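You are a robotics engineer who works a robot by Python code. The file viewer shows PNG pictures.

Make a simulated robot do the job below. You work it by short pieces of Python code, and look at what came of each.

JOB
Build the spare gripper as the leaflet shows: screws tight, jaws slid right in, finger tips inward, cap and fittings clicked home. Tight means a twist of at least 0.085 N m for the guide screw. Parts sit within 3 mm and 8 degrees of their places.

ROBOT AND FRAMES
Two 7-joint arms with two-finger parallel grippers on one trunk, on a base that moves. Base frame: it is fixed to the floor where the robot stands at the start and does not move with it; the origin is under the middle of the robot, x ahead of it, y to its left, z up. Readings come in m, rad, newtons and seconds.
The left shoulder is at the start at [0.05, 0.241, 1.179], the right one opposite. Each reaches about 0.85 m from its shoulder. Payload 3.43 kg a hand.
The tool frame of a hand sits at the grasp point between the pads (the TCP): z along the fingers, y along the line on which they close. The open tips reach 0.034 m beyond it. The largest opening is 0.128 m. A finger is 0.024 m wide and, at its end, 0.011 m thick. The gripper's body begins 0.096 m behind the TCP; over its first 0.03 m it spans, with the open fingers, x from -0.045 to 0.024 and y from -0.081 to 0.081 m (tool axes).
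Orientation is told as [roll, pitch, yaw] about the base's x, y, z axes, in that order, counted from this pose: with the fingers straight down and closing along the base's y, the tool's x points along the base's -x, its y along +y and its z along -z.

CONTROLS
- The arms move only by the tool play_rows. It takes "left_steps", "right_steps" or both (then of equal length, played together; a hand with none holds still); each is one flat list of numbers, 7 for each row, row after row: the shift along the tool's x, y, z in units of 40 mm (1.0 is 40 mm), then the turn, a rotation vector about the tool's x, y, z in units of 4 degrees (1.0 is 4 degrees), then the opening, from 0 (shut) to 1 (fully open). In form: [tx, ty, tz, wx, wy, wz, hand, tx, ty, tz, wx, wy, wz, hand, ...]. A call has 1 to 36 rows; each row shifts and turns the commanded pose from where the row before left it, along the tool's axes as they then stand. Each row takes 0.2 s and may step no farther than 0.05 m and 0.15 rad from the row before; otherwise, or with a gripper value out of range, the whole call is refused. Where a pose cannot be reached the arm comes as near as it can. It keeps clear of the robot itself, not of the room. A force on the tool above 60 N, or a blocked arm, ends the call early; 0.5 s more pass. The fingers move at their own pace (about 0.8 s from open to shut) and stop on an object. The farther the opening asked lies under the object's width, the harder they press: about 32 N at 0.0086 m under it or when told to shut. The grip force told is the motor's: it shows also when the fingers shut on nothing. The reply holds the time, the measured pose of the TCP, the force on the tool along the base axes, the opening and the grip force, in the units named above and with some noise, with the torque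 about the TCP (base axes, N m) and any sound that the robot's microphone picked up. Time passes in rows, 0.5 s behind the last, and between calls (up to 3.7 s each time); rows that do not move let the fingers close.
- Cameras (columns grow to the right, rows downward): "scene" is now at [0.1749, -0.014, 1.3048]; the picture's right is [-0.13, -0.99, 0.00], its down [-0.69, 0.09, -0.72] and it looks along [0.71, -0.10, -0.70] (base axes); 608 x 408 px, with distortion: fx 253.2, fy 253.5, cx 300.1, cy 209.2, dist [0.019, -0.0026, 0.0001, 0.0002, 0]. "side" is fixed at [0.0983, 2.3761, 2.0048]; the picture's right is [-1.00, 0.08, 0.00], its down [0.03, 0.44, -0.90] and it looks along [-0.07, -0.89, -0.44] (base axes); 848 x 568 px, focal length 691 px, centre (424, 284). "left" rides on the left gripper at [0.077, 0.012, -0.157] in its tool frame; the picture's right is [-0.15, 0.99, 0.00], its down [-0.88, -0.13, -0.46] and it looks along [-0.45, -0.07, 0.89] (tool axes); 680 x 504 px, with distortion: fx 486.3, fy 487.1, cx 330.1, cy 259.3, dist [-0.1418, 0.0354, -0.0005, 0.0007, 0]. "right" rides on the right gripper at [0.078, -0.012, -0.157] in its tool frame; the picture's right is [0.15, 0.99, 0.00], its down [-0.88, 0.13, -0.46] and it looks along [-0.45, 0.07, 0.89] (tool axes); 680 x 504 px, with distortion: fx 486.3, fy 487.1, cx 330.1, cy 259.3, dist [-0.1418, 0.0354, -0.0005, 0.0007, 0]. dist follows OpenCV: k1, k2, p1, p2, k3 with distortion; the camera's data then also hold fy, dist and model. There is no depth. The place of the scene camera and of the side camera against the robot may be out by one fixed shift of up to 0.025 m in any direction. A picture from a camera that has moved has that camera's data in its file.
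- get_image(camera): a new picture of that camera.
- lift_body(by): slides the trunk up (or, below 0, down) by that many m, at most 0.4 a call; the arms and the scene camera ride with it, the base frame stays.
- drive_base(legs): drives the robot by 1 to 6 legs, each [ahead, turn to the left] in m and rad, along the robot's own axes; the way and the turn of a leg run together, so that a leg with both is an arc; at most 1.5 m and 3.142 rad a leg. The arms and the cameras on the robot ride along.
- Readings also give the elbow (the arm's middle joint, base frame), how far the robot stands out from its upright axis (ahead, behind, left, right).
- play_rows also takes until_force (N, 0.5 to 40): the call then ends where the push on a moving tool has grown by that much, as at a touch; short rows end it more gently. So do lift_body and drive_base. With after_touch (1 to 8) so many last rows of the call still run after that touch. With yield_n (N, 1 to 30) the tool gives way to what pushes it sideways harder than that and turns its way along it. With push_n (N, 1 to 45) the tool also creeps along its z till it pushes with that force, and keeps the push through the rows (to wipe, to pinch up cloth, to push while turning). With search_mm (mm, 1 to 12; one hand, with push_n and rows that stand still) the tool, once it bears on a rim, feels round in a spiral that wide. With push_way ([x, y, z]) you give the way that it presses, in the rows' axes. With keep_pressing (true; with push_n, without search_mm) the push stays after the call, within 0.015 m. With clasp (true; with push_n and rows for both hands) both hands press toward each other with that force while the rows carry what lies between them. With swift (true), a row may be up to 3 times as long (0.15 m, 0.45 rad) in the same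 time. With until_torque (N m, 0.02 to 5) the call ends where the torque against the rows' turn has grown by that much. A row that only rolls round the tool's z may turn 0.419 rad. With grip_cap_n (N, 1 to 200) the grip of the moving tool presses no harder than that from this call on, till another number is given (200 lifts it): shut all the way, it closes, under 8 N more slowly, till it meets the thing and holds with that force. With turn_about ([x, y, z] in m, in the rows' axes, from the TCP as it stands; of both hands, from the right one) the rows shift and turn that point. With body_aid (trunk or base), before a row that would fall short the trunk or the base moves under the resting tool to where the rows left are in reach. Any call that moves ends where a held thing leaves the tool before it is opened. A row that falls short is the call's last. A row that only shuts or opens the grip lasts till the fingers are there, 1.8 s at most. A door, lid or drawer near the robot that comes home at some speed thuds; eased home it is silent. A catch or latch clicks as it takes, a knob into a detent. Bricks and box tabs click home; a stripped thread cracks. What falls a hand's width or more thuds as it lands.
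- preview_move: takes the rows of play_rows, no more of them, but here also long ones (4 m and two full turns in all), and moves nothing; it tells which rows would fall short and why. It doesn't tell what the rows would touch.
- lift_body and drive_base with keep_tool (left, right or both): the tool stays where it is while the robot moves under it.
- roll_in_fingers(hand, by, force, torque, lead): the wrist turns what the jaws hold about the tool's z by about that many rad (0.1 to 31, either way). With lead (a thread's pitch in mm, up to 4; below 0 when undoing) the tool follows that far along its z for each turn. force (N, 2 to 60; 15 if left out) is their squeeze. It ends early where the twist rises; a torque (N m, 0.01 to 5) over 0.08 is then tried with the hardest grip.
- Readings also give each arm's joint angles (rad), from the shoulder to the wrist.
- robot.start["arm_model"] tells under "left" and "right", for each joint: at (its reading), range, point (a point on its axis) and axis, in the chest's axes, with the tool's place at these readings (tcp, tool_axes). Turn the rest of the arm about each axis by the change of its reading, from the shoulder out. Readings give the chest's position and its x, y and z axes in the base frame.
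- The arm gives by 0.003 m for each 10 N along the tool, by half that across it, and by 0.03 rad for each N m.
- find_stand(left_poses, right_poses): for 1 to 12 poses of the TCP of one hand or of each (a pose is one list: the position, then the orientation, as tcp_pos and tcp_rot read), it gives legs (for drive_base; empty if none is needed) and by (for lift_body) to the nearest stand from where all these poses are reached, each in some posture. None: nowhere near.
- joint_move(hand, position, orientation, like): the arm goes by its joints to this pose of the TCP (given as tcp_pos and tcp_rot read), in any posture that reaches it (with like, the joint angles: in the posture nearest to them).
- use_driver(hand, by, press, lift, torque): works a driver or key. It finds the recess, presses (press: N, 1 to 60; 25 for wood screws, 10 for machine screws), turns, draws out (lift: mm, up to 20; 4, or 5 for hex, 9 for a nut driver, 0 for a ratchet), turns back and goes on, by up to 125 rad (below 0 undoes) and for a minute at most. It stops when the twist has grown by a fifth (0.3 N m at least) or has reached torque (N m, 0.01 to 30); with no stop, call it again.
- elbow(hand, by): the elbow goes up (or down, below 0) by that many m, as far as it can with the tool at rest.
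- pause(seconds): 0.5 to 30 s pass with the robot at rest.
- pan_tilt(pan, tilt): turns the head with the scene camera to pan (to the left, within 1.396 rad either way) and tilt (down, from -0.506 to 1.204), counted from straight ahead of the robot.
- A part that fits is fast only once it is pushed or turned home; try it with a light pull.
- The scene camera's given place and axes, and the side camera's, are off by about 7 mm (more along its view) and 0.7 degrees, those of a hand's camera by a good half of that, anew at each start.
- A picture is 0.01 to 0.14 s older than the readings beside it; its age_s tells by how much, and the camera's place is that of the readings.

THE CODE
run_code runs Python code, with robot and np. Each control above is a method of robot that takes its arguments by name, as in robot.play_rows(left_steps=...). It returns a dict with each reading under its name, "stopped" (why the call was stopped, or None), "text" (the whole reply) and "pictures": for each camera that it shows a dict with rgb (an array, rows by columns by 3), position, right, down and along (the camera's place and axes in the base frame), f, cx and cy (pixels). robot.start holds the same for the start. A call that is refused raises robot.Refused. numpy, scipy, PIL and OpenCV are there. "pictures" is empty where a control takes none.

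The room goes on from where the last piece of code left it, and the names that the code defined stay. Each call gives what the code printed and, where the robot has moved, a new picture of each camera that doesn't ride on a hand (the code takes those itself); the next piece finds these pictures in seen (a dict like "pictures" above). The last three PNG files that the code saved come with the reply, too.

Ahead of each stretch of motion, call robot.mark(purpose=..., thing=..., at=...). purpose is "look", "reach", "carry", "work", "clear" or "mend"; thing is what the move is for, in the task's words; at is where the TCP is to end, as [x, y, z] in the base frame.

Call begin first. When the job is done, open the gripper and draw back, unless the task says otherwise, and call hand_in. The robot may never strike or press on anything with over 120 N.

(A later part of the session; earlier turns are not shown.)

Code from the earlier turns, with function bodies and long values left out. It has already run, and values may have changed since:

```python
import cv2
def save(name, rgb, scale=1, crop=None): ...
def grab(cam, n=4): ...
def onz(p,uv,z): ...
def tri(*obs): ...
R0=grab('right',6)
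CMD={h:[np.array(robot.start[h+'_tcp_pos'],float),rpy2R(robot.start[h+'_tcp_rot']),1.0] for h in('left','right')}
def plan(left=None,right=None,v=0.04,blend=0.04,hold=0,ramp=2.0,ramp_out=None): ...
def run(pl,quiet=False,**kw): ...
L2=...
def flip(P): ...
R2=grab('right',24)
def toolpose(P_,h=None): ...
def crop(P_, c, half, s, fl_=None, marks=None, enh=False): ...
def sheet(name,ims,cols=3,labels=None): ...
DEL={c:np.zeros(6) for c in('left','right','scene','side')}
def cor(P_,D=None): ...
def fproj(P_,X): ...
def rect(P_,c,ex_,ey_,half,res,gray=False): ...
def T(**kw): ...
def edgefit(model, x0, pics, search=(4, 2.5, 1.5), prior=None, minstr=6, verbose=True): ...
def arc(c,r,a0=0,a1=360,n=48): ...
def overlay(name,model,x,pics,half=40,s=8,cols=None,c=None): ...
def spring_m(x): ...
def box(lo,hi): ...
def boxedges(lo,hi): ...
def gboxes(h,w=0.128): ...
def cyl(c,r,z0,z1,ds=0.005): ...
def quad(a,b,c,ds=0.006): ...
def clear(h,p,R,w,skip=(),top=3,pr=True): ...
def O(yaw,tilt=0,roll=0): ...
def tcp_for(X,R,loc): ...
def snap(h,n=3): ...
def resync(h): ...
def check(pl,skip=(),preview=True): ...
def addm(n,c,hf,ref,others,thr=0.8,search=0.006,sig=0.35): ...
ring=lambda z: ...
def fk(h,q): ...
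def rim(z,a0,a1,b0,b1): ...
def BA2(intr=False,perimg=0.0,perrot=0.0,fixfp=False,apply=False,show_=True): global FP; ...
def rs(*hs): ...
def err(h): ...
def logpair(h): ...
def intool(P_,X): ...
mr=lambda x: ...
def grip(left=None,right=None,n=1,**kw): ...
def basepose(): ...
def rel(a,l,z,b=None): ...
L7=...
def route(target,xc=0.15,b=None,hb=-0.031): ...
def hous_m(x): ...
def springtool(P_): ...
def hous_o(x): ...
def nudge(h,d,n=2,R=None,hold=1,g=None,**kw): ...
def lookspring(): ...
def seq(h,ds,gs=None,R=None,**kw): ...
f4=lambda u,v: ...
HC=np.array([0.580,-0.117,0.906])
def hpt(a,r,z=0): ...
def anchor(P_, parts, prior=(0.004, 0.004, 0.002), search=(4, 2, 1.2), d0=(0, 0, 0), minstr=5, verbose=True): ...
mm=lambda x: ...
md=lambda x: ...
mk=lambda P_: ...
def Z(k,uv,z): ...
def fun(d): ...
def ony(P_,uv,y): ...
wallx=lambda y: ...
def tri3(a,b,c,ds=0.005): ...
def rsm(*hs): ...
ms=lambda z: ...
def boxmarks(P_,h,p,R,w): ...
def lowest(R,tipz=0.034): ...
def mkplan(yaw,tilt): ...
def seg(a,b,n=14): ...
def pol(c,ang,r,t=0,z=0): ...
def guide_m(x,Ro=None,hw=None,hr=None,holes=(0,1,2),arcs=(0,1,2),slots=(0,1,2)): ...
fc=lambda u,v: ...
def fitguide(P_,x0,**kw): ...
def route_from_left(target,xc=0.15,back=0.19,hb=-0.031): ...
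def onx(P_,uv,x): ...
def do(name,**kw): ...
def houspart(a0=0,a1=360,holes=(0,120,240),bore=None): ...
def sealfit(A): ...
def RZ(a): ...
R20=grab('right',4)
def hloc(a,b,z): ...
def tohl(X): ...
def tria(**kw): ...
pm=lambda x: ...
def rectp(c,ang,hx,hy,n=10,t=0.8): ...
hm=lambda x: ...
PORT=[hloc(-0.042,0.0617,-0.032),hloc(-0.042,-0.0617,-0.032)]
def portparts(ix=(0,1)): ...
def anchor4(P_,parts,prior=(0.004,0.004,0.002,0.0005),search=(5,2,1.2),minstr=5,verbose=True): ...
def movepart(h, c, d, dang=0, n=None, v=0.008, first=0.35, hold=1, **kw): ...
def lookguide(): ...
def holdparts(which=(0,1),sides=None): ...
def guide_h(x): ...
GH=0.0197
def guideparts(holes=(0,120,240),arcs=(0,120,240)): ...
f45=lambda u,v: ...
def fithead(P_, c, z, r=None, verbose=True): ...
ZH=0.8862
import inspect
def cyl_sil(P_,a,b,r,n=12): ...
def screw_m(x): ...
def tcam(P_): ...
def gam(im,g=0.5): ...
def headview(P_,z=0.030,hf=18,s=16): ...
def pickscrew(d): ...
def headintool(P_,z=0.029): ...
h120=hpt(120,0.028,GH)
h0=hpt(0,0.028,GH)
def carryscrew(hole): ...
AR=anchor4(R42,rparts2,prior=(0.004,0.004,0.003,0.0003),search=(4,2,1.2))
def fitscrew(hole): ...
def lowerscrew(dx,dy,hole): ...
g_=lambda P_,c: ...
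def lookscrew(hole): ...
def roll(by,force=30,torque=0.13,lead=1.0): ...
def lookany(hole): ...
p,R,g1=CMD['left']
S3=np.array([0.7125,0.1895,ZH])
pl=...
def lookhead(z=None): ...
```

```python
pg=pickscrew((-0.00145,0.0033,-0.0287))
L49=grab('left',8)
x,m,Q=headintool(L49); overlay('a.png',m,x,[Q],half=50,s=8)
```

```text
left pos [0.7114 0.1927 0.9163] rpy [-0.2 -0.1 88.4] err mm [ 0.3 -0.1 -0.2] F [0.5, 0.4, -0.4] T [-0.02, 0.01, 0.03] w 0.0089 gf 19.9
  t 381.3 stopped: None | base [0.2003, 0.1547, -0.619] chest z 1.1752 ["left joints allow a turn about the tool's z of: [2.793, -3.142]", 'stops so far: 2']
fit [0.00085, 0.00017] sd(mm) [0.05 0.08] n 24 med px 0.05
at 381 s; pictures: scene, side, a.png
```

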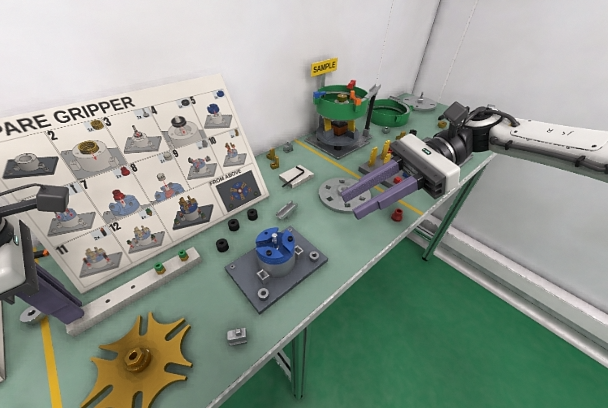

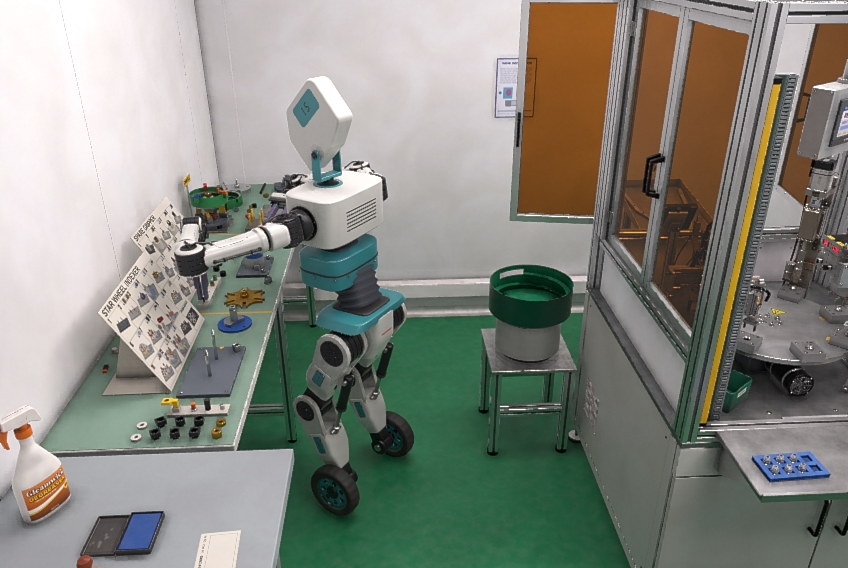

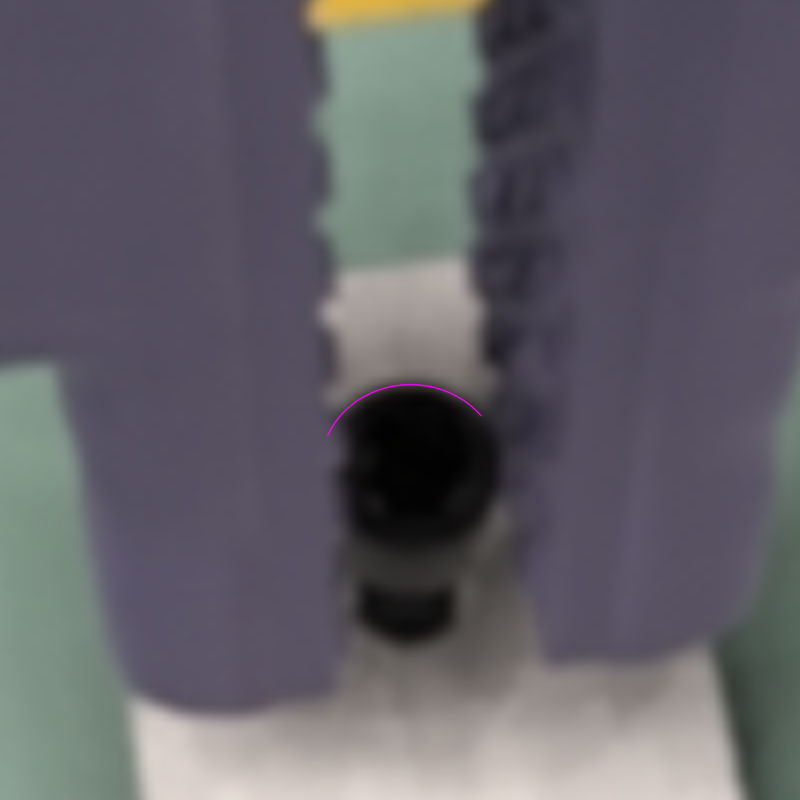

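```python
r=carryscrew(h0+[0,0,0.001])
L50=grab('left',12); R50=grab('right',12)
rparts3=guideparts(holes=(0,),arcs=(0,120))+[(arc(PORT[0],0.0094,-60,200,n=24),),(arc(PORT[1],0.0094,-40,150,n=24),)]+holdparts((1,))
AR=anchor4(R50,rparts3,prior=(0.004,0.004,0.003,0.0003),search=(4,2,1.2))
lparts=[(arc(HC+[0,0,GH],0.0358,85,160,20),),(arc(HC+[0,0,GH],0.0358,200,280,20),),(arc(HC+[0,0,GH],0.0358,-42,-20,8),)]+portparts()+holdparts((1,))
AL=anchor4(L50,lparts,prior=(0.004,0.004,0.003,0.0003),search=(7,3,1.2)); print((AL['tool'][0]-h0)*1e3)
ims=[crop(L50,fproj(AL,HC)[0],(130,130),3,marks=[fproj(AL,q[0]) for q in lparts])[0],crop(R50,fproj(AR,HC)[0],(130,130),3,fl_=False,marks=[fproj(AR,q[0]) for q in rparts3])[0]]
ims+=[gam(crop(L50,fproj(AL,h0)[0],(26,26),15,marks=g_(AL,h0))[0],0.7),gam(crop(R50,fproj(AR,h0+[0,0,0.003])[0],(26,26),15,fl_=False,marks=g_(AR,h0))[0],0.7)]
sheet('a.png',ims,2)
```

```text
left 15 rows; min clearance [(19.0, 'rod', 4, 14), (23.9, 'rod', 4, 13), (38.6, 'rod', 4, 12)]
every row is in reach
left pos [ 0.6074 -0.1172  0.9966] rpy [-0.2 -0.2 88.5] err mm [-0.6 -0.8 -0.6] F [0.0, -0.1, 1.1] T [-0.02, -0.01, -0.03] w 0.0088 gf 19.4
  t 384.7 stopped: None | base [0.2003, 0.1547, -0.619] chest z 1.1728 ["left joints allow a turn about the tool's z of: [3.142, -2.793]", 'stops so far: 2']
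fit [-0.00126, -3e-05, -0.00088, -0.00052] sd(mm) [0.13 0.25 0.22 0.16] n 127 med px 0.18
fit [-0.00131, 0.00148, -0.00035, 7e-05] sd(mm) [0.05 0.07 0.21 0.07] n 143 med px 0.18
[-0.6854 -1.5342 71.1361]
at 385 s; pictures: scene, side, a.png
```

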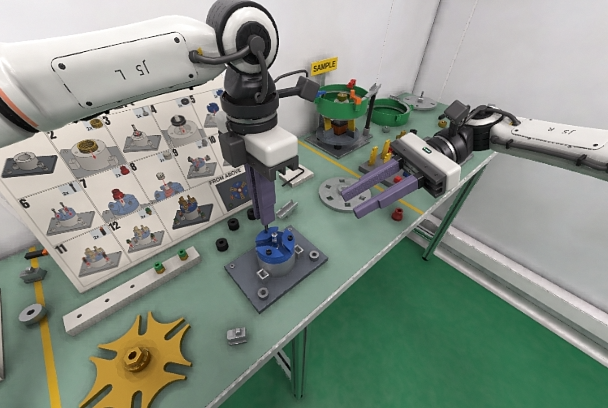

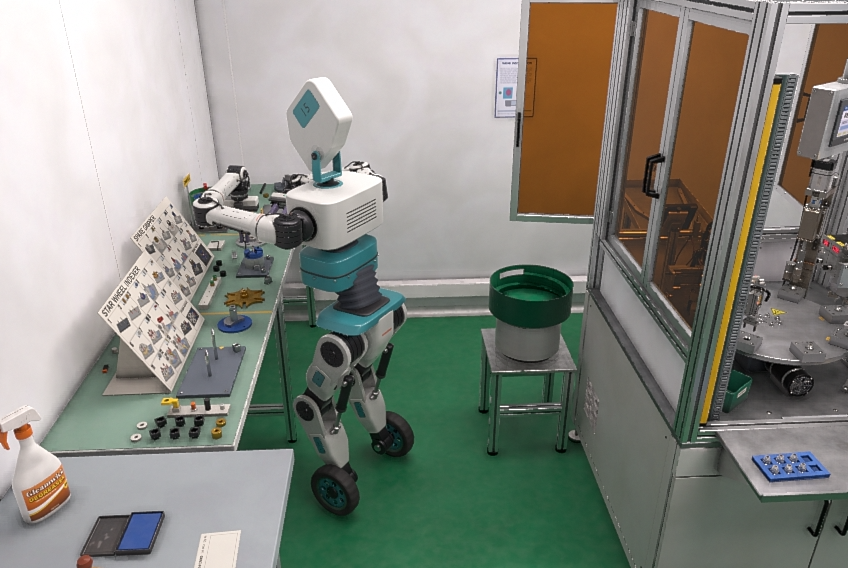

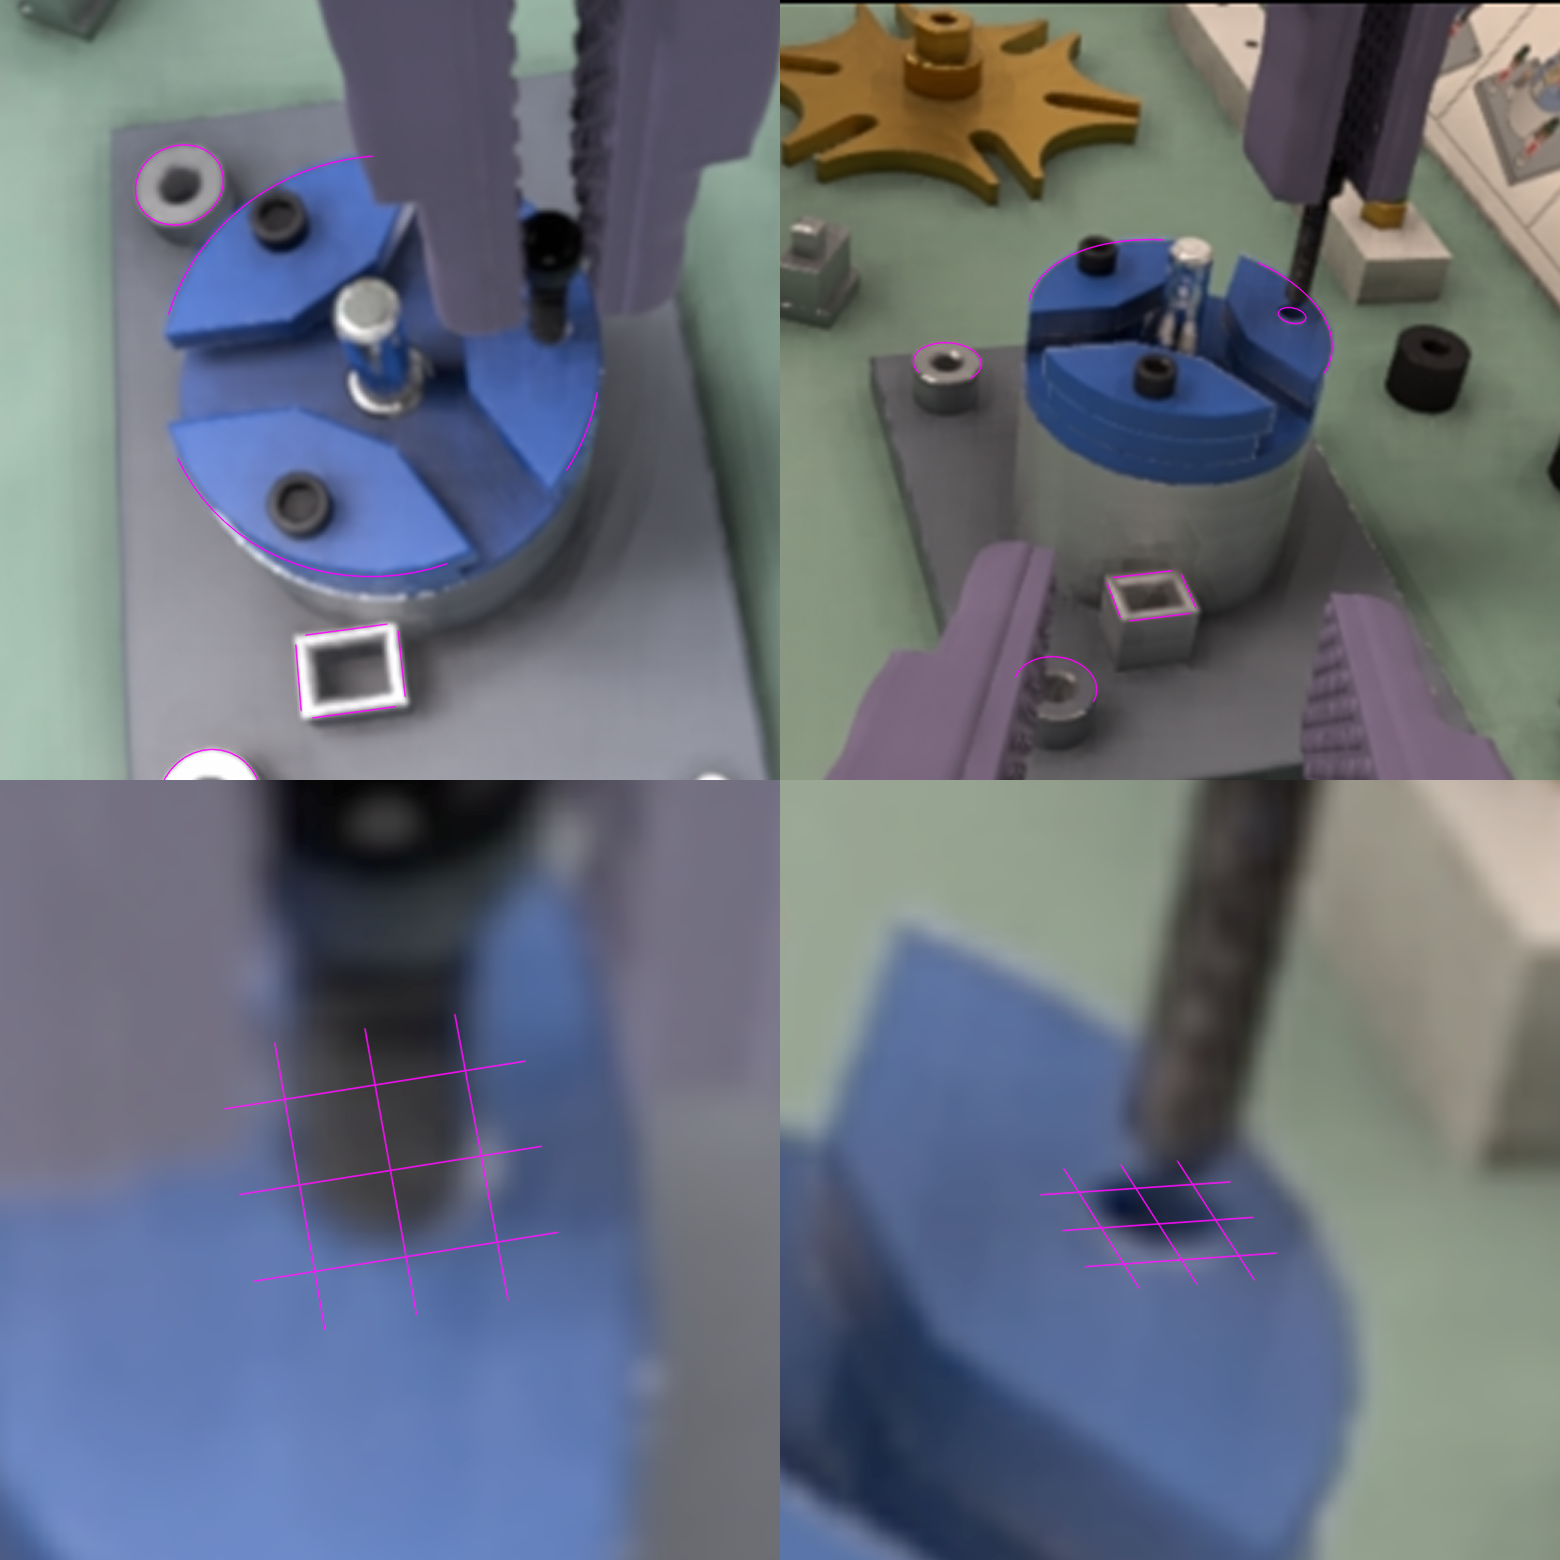

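```python
robot.mark(purpose='carry',thing='guide screw',at=(h0+[0,0,0.039]).round(4).tolist())
zs=[0.001,0.0035,0.006,0.009,0.013,0.017,0.021,0.025,0.028,0.030,0.031,0.0318,0.0326,0.0334,0.0342]
r=seq('left',[(0.0008,0.0020,-z) for z in zs],until_force=3)
L51,A51=lookscrew(h0)
```

```text
left pos [ 0.6085 -0.1159  0.9659] rpy [-0.2 -0.1 88.4] err mm [-0.3 -1.5  2.9] F [-0.4, -0.3, 0.1] T [0.02, 0.02, 0.01] w 0.0087 gf 19.6
  t 387.8 stopped: stopped in row 13 (left hand): the force on the tool changed by as much as was asked; the commanded pose now lies on the row's line, as far along as the tool got | base [0.2003, 0.1547, -0.619] chest z 1.1728 ["left joints allow a turn about the tool's z of: [3.142, -2.793]", 'stops so far: 2', "stopped in row 13 (left hand): the force on the tool changed by as much as was asked; the commanded pose now lies on the row's line, as far along as the tool got"]
fit [-0.00116, 0.00196, -0.00075, 9e-05] sd(mm) [0.05 0.06 0.2  0.08] n 144 med px 0.27
[-0.2696  0.2558 41.1238]
at 388 s; pictures: scene, side, a.png
```

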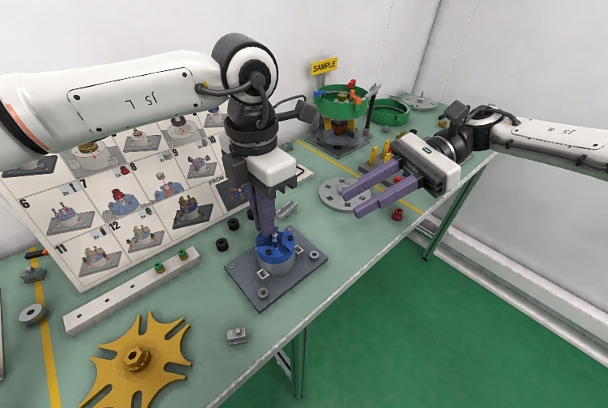

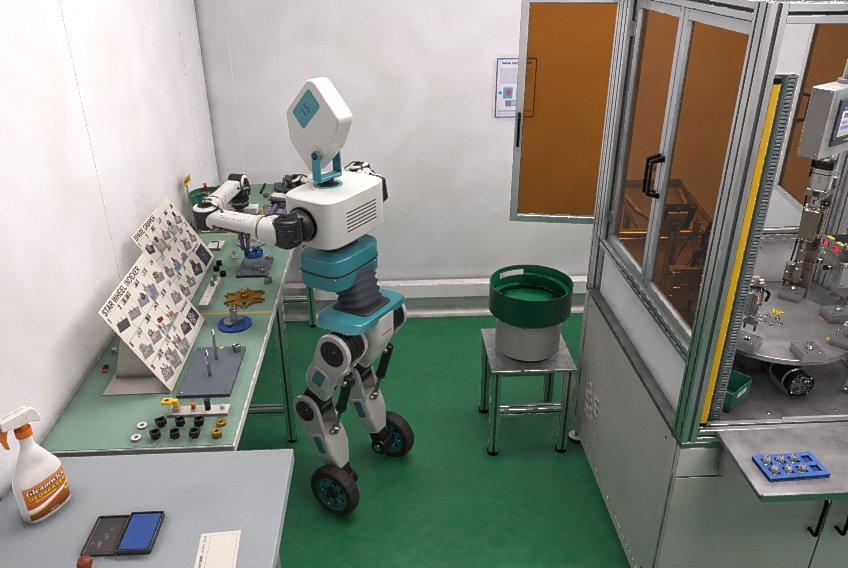

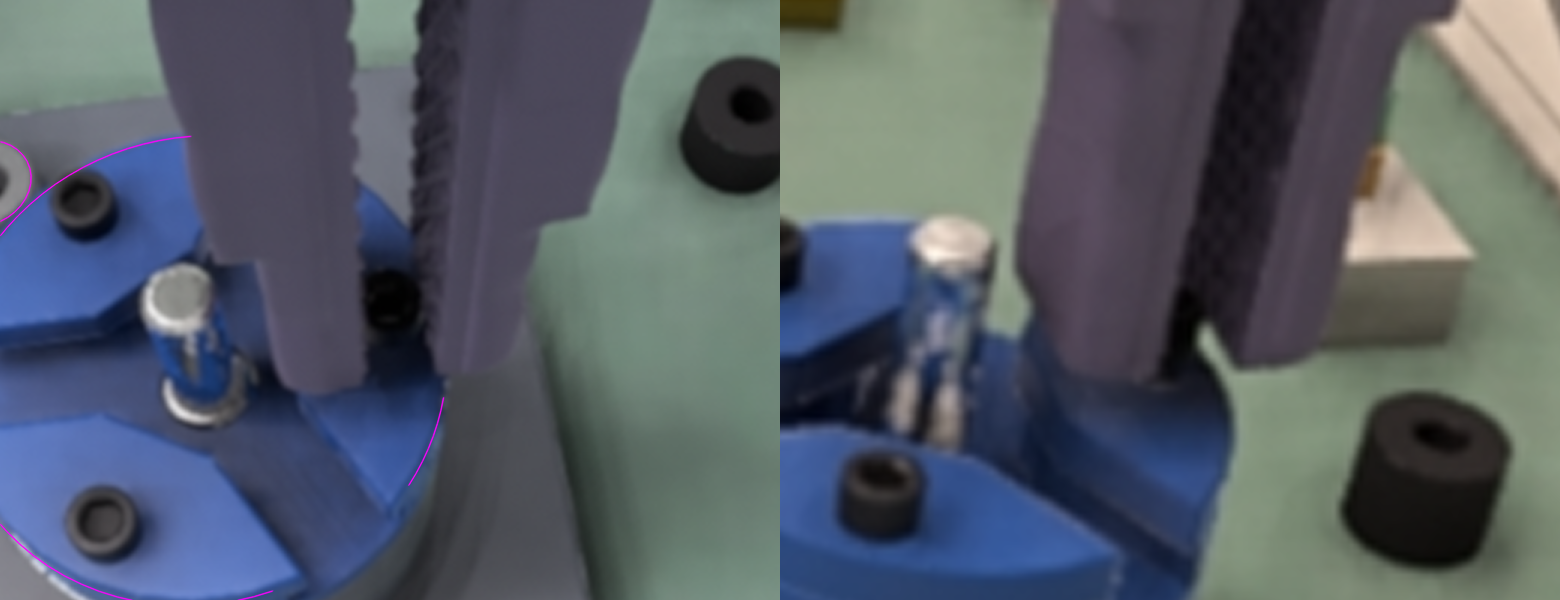

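```python
robot.mark(purpose='work',thing='guide screw',at=(h0+[0,0,0.036]).round(4).tolist())
r=roll(31)
L52,A52=lookany(h0)
```

```text
time_s: 453.8
left_tcp_pos: [0.6083, -0.1164, 0.9637]
left_tcp_rot: [0.001, 0.009, -1.267]
left_wrist_force: [-0.2, -0.6, -0.1]
left_mean force: [0.03, -0.11, -0.02]
left_ft_torque: [0.03, -0.02, 0.0]
left_gripper_width: 0.0164
left_finger_force: 0.1
left_joint angles: [1.574, 0.202, -1.491, 1.395, -1.58, 1.662, -2.595]
left_elbow: [0.6595, 0.1758, 1.1752]
stops so far: 2
fingers rolled: 21.642
strokes: 8
fit [0.00128, -0.00032, -0.00086, -5e-05] sd(mm) [0.05 0.07 0.16 0.06] n 147 med px 0.2
[-0.3508  0.5554 38.4858]
at 454 s; pictures: scene, side, a.png
```

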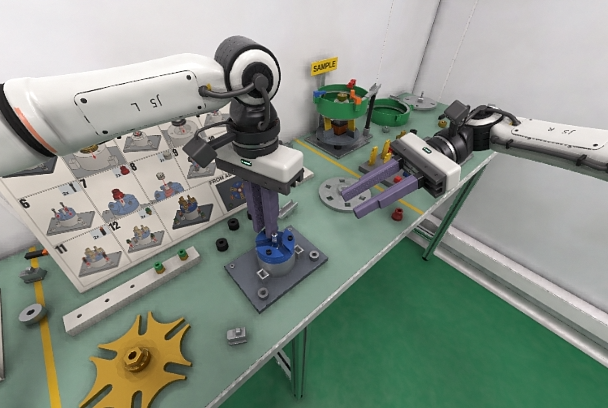

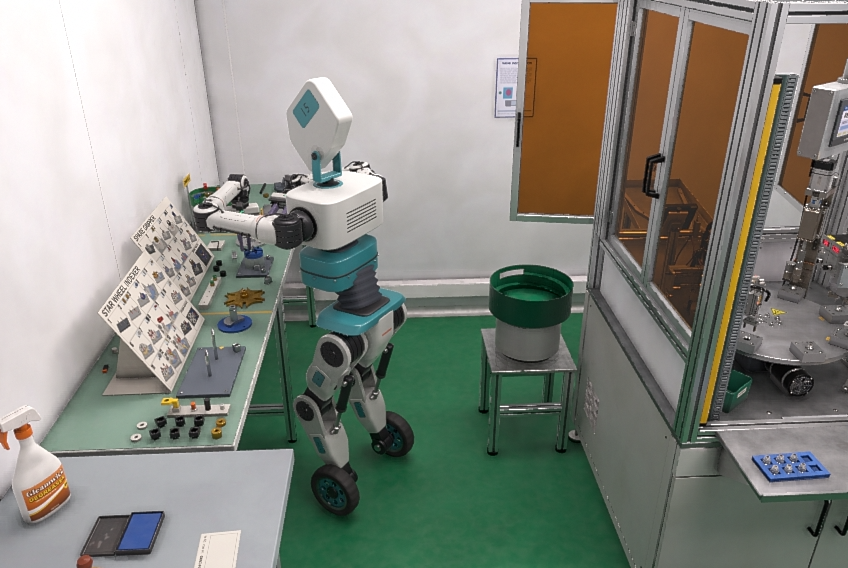

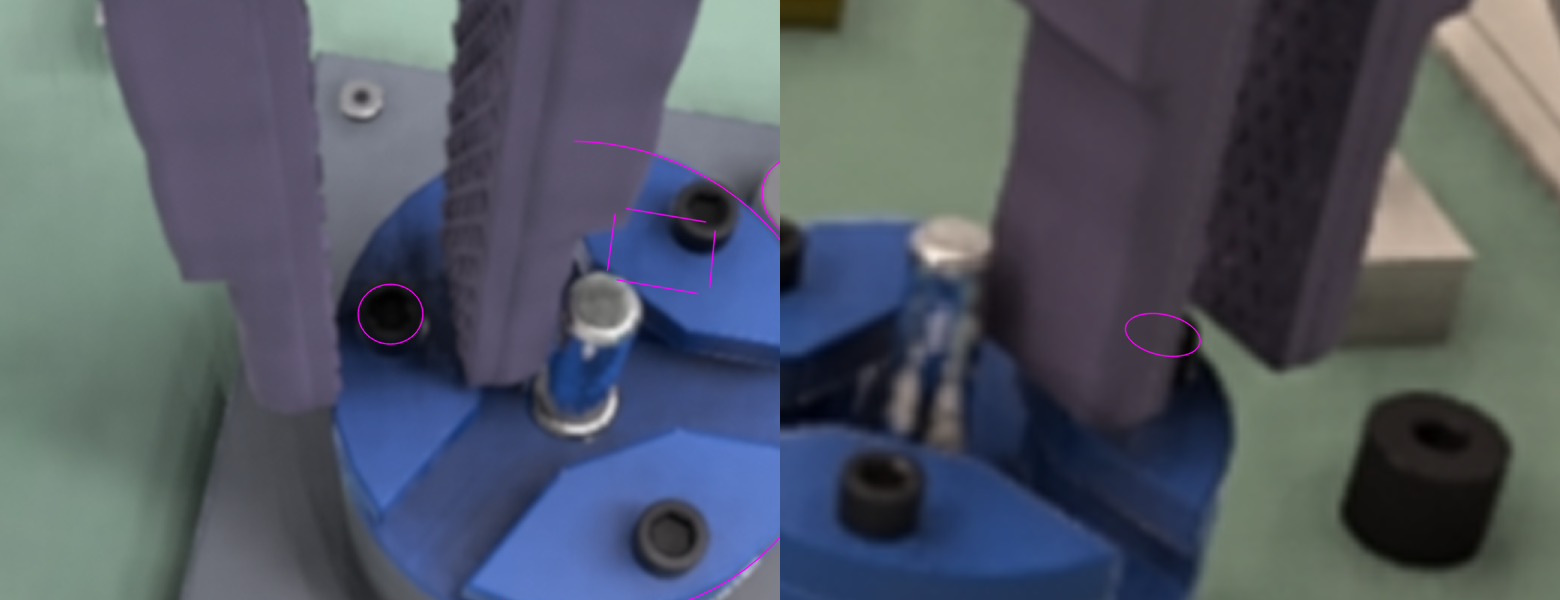

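```python
robot.mark(purpose='work',thing='guide screw',at=(h0+[0,0,0.036]).round(4).tolist())
r=seq('left',[(0,0,-0.0015)],quiet=True)
r=roll(12.5)
L53,A53=lookany(h0)
```

```text
time_s: 484.7
left_tcp_pos: [0.6079, -0.1167, 0.9634]
left_tcp_rot: [-0.001, -0.013, 1.739]
left_wrist_force: [-0.1, 0.1, -0.3]
left_mean force: [0.11, -0.12, 0.15]
left_ft_torque: [-0.01, -0.02, 0.0]
left_gripper_width: 0.0156
left_finger_force: 0.1
left_joint angles: [1.566, 0.202, -1.482, 1.393, -1.585, 1.665, 0.408]
left_elbow: [0.6625, 0.1778, 1.1708]
stops so far: 2
fingers rolled: 3.648
strokes: 4
stopped: the twist at the wrist rose to the torque asked for
fit [-0.00101, 0.00185, -0.0008, 0.00019] sd(mm) [0.07 0.07 0.18 0.1 ] n 129 med px 0.23
[-0.0279 -0.8171 37.3567]
at 485 s; pictures: scene, side, a.png
```

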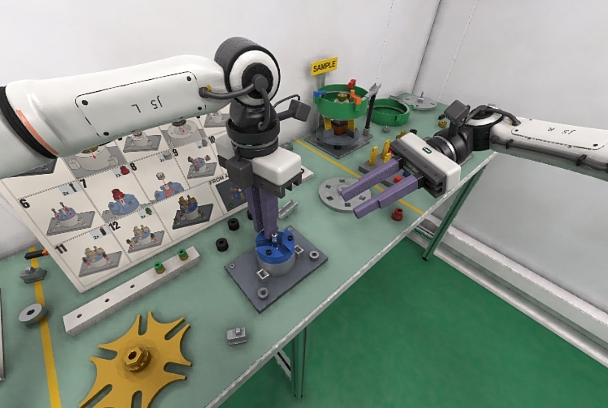

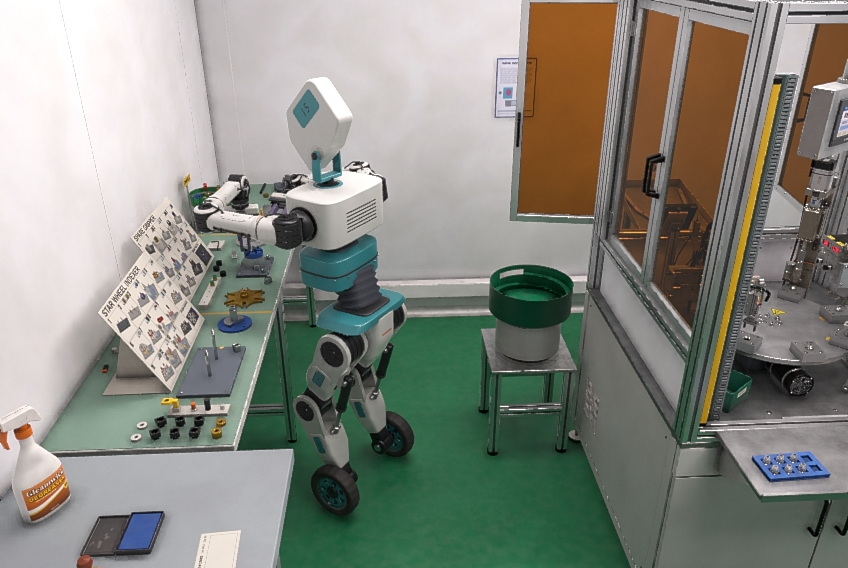

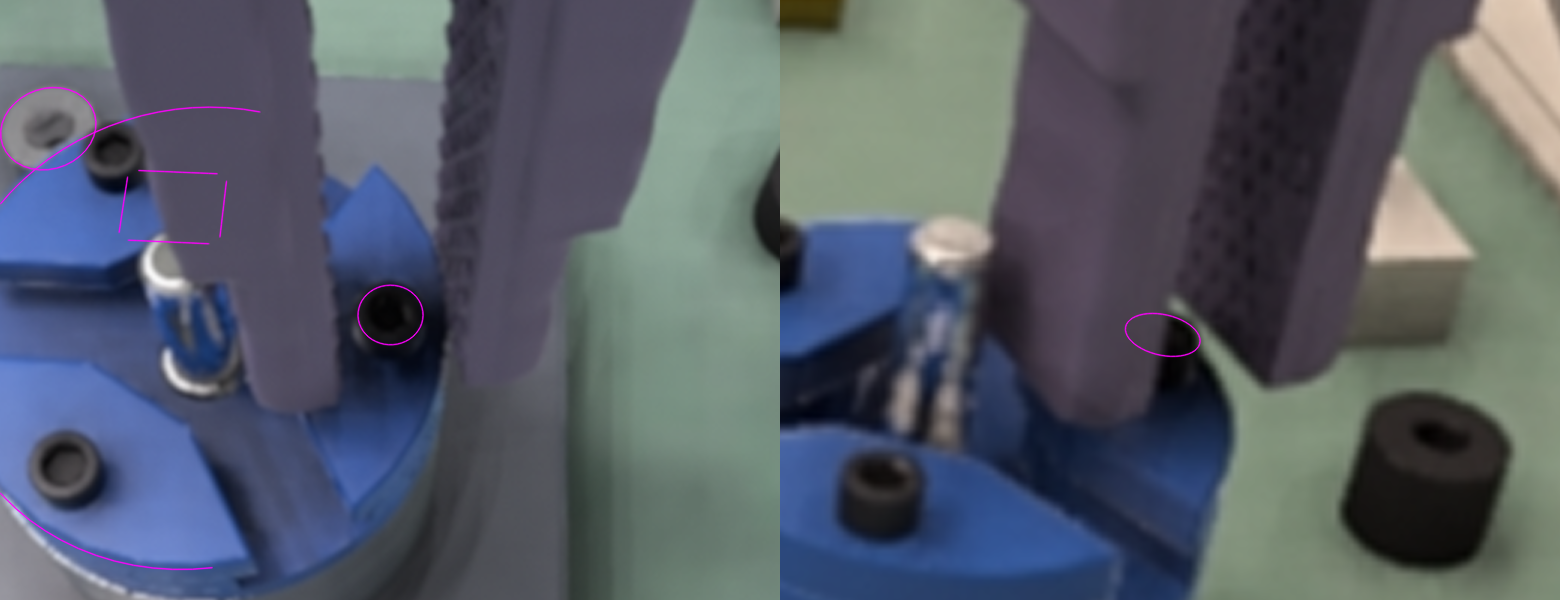

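```python
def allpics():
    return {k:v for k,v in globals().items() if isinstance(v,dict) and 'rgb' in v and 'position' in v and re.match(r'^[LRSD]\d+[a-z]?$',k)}
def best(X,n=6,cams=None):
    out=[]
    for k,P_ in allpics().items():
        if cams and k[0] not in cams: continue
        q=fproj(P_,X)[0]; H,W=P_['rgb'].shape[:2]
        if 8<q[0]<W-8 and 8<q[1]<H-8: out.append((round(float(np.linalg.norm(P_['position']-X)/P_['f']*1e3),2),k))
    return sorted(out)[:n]
WG=np.array([0.485,-0.41,0.87])
b=best(WG,12); print(b)
G_=globals(); ims=[]
for s_,k in b:
    P_=G_[k]; P_.setdefault('cam',{'L':'left','R':'right','S':'scene','D':'side'}[k[0]]); hf=35/s_
    ims.append(crop(P_,fproj(cor(P_) if P_['cam'] in DEL else P_,WG)[0],hf,200/hf,fl_=False)[0][:400,:400])
sheet('a.png',ims,4,[k for _,k in b])
print(best(np.array([0.80,0.0,0.96]),8))
```

```text
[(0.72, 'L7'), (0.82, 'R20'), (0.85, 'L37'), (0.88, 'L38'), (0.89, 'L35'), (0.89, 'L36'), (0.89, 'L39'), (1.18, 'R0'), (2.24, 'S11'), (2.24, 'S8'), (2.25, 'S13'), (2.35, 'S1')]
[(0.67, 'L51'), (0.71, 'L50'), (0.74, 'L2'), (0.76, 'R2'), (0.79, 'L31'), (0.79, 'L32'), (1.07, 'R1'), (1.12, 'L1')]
at 485 s; pictures: a.png
```

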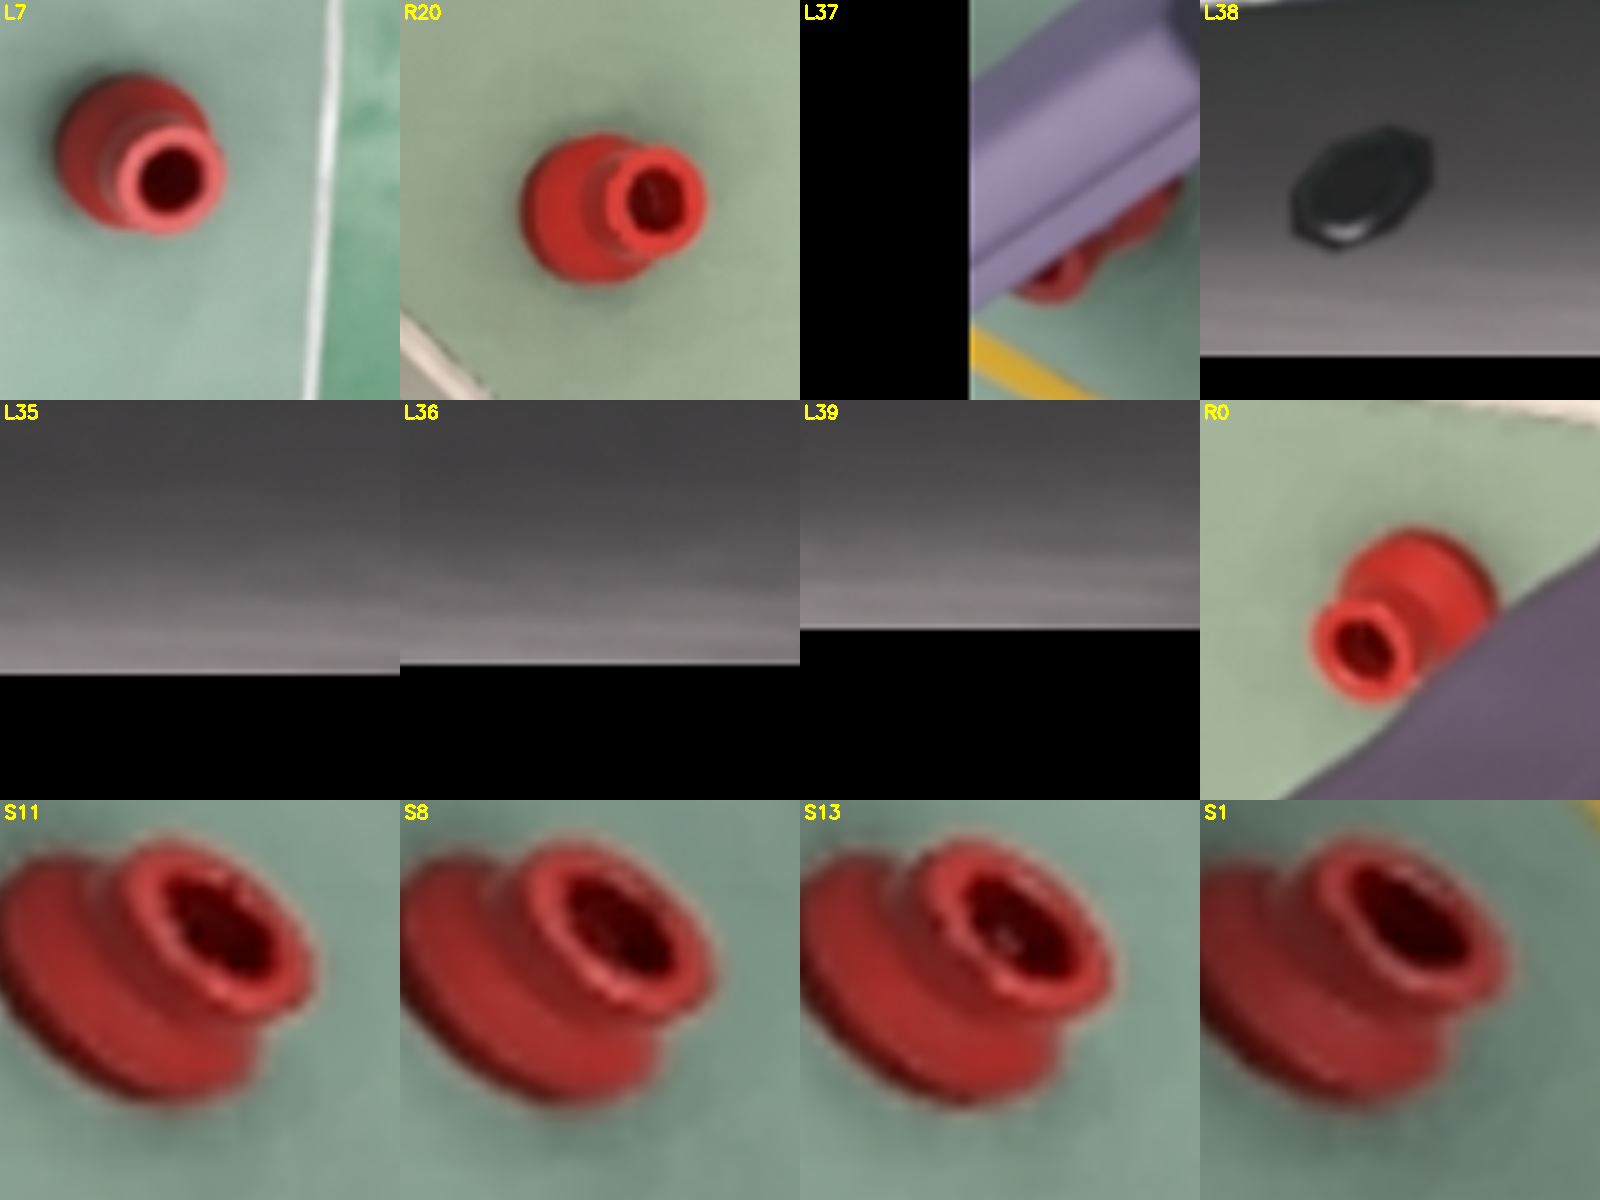

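```python
pics=[cor(L7),cor(R20),cor(R0)]
def wedge_m(x,pics=pics):
    out=[]
    for i,P_ in enumerate(pics):
        c=np.array([x[0],x[1]])+(x[7+2*(i-1):9+2*(i-1)] if i>0 and len(x)>7 else 0)
        v=c-P_['position'][:2]; a=np.degrees(np.arctan2(v[1],v[0]))
        out+=[(arc((c[0],c[1],x[2]),x[3],a-80,a+80,24),[i]),(arc((c[0],c[1],x[2]),x[4],n=24),[i]),(arc((c[0],c[1],x[5]),x[6],a+110,a+250,24),[i])]
    return out
t,_=tri((pics[0],fproj(pics[0],WG)[0]+(np.array([172,180])-200)*35/0.72/200),(pics[1],fproj(pics[1],WG)[0]+(np.array([257,200])-200)*35/0.82/200),(pics[2],fproj(pics[2],WG)[0]+(np.array([165,250])-200)*35/1.18/200)); print(t,_)
xw=edgefit(wedge_m,[t[0],t[1],t[2],0.009,0.0056,0.851,0.013,0,0,0,0],pics,search=(4,2,1.2),prior=[1,1,1,1,1,0.001,1,.002,.002,.002,.002])
overlay('a.png',wedge_m,xw,pics,half=40,s=7)
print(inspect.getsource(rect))
save('b.png',flip(L2['rgb']) if callable(flip) else L2['rgb'],2.4)
```

```text
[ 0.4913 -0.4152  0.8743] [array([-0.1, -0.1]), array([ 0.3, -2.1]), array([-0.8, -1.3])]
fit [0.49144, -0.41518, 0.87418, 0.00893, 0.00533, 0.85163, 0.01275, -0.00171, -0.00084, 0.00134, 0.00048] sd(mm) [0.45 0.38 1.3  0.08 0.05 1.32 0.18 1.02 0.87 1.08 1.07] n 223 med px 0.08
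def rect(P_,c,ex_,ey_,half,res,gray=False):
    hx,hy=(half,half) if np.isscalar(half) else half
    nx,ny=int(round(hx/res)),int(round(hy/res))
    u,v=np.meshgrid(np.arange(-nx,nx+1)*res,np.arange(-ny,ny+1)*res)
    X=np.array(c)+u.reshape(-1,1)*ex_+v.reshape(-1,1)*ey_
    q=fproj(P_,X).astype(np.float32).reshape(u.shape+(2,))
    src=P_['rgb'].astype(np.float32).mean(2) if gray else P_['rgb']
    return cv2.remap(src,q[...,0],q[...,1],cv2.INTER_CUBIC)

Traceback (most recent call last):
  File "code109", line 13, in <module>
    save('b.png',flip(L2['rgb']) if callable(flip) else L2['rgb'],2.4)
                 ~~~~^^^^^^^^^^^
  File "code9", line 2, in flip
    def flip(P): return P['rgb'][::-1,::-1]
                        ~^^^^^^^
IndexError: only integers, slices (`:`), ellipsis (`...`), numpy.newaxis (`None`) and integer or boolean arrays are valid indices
at 485 s; pictures: a.png
```

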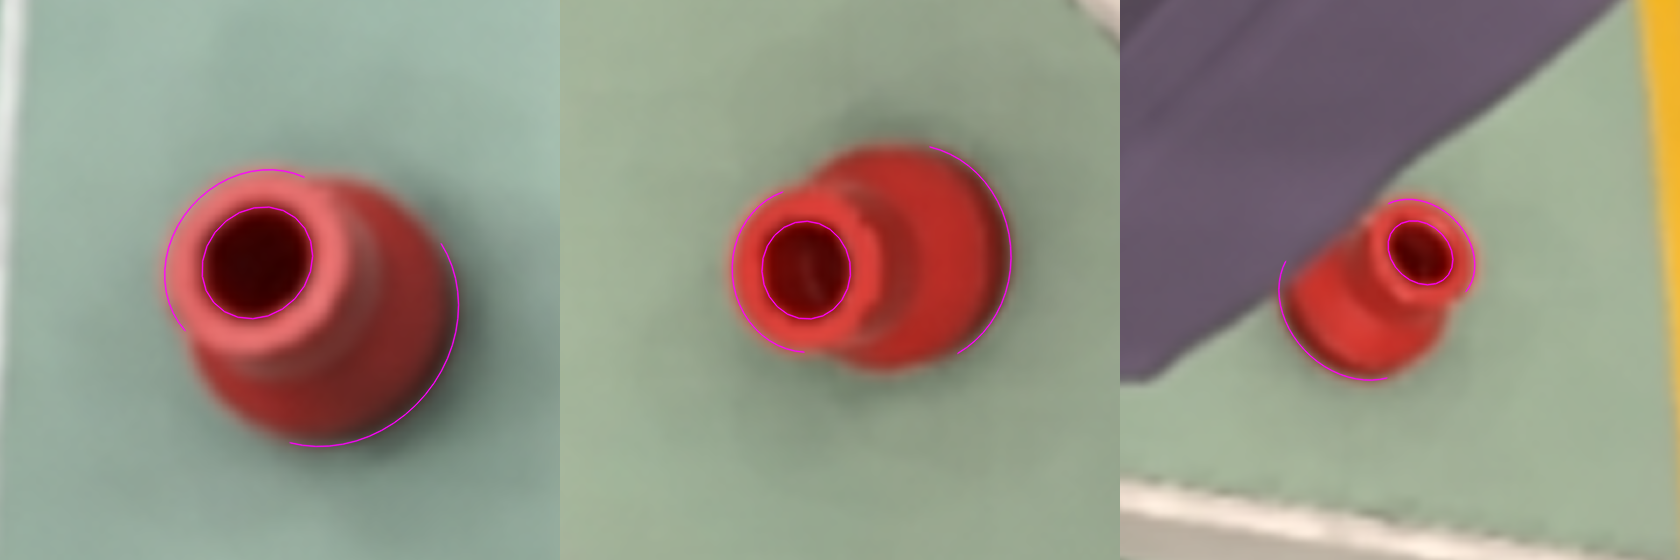

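```python
save('a.png',flip(L2),2.4); save('b.png',flip(R2),2.4)
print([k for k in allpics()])
```

```text
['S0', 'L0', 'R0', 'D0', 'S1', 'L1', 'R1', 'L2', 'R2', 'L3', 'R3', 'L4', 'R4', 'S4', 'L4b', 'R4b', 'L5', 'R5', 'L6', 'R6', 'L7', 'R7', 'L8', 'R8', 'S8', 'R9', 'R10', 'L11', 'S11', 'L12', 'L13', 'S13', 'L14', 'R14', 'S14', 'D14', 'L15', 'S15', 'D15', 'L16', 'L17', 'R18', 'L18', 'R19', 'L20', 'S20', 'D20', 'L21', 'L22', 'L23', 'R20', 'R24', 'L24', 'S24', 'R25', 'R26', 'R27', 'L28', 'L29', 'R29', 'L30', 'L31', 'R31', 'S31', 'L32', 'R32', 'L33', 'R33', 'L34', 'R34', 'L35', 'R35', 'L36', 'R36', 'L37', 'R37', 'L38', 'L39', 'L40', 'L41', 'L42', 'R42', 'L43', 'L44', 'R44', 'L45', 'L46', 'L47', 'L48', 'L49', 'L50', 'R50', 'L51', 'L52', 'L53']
at 485 s; pictures: a.png, b.png
```

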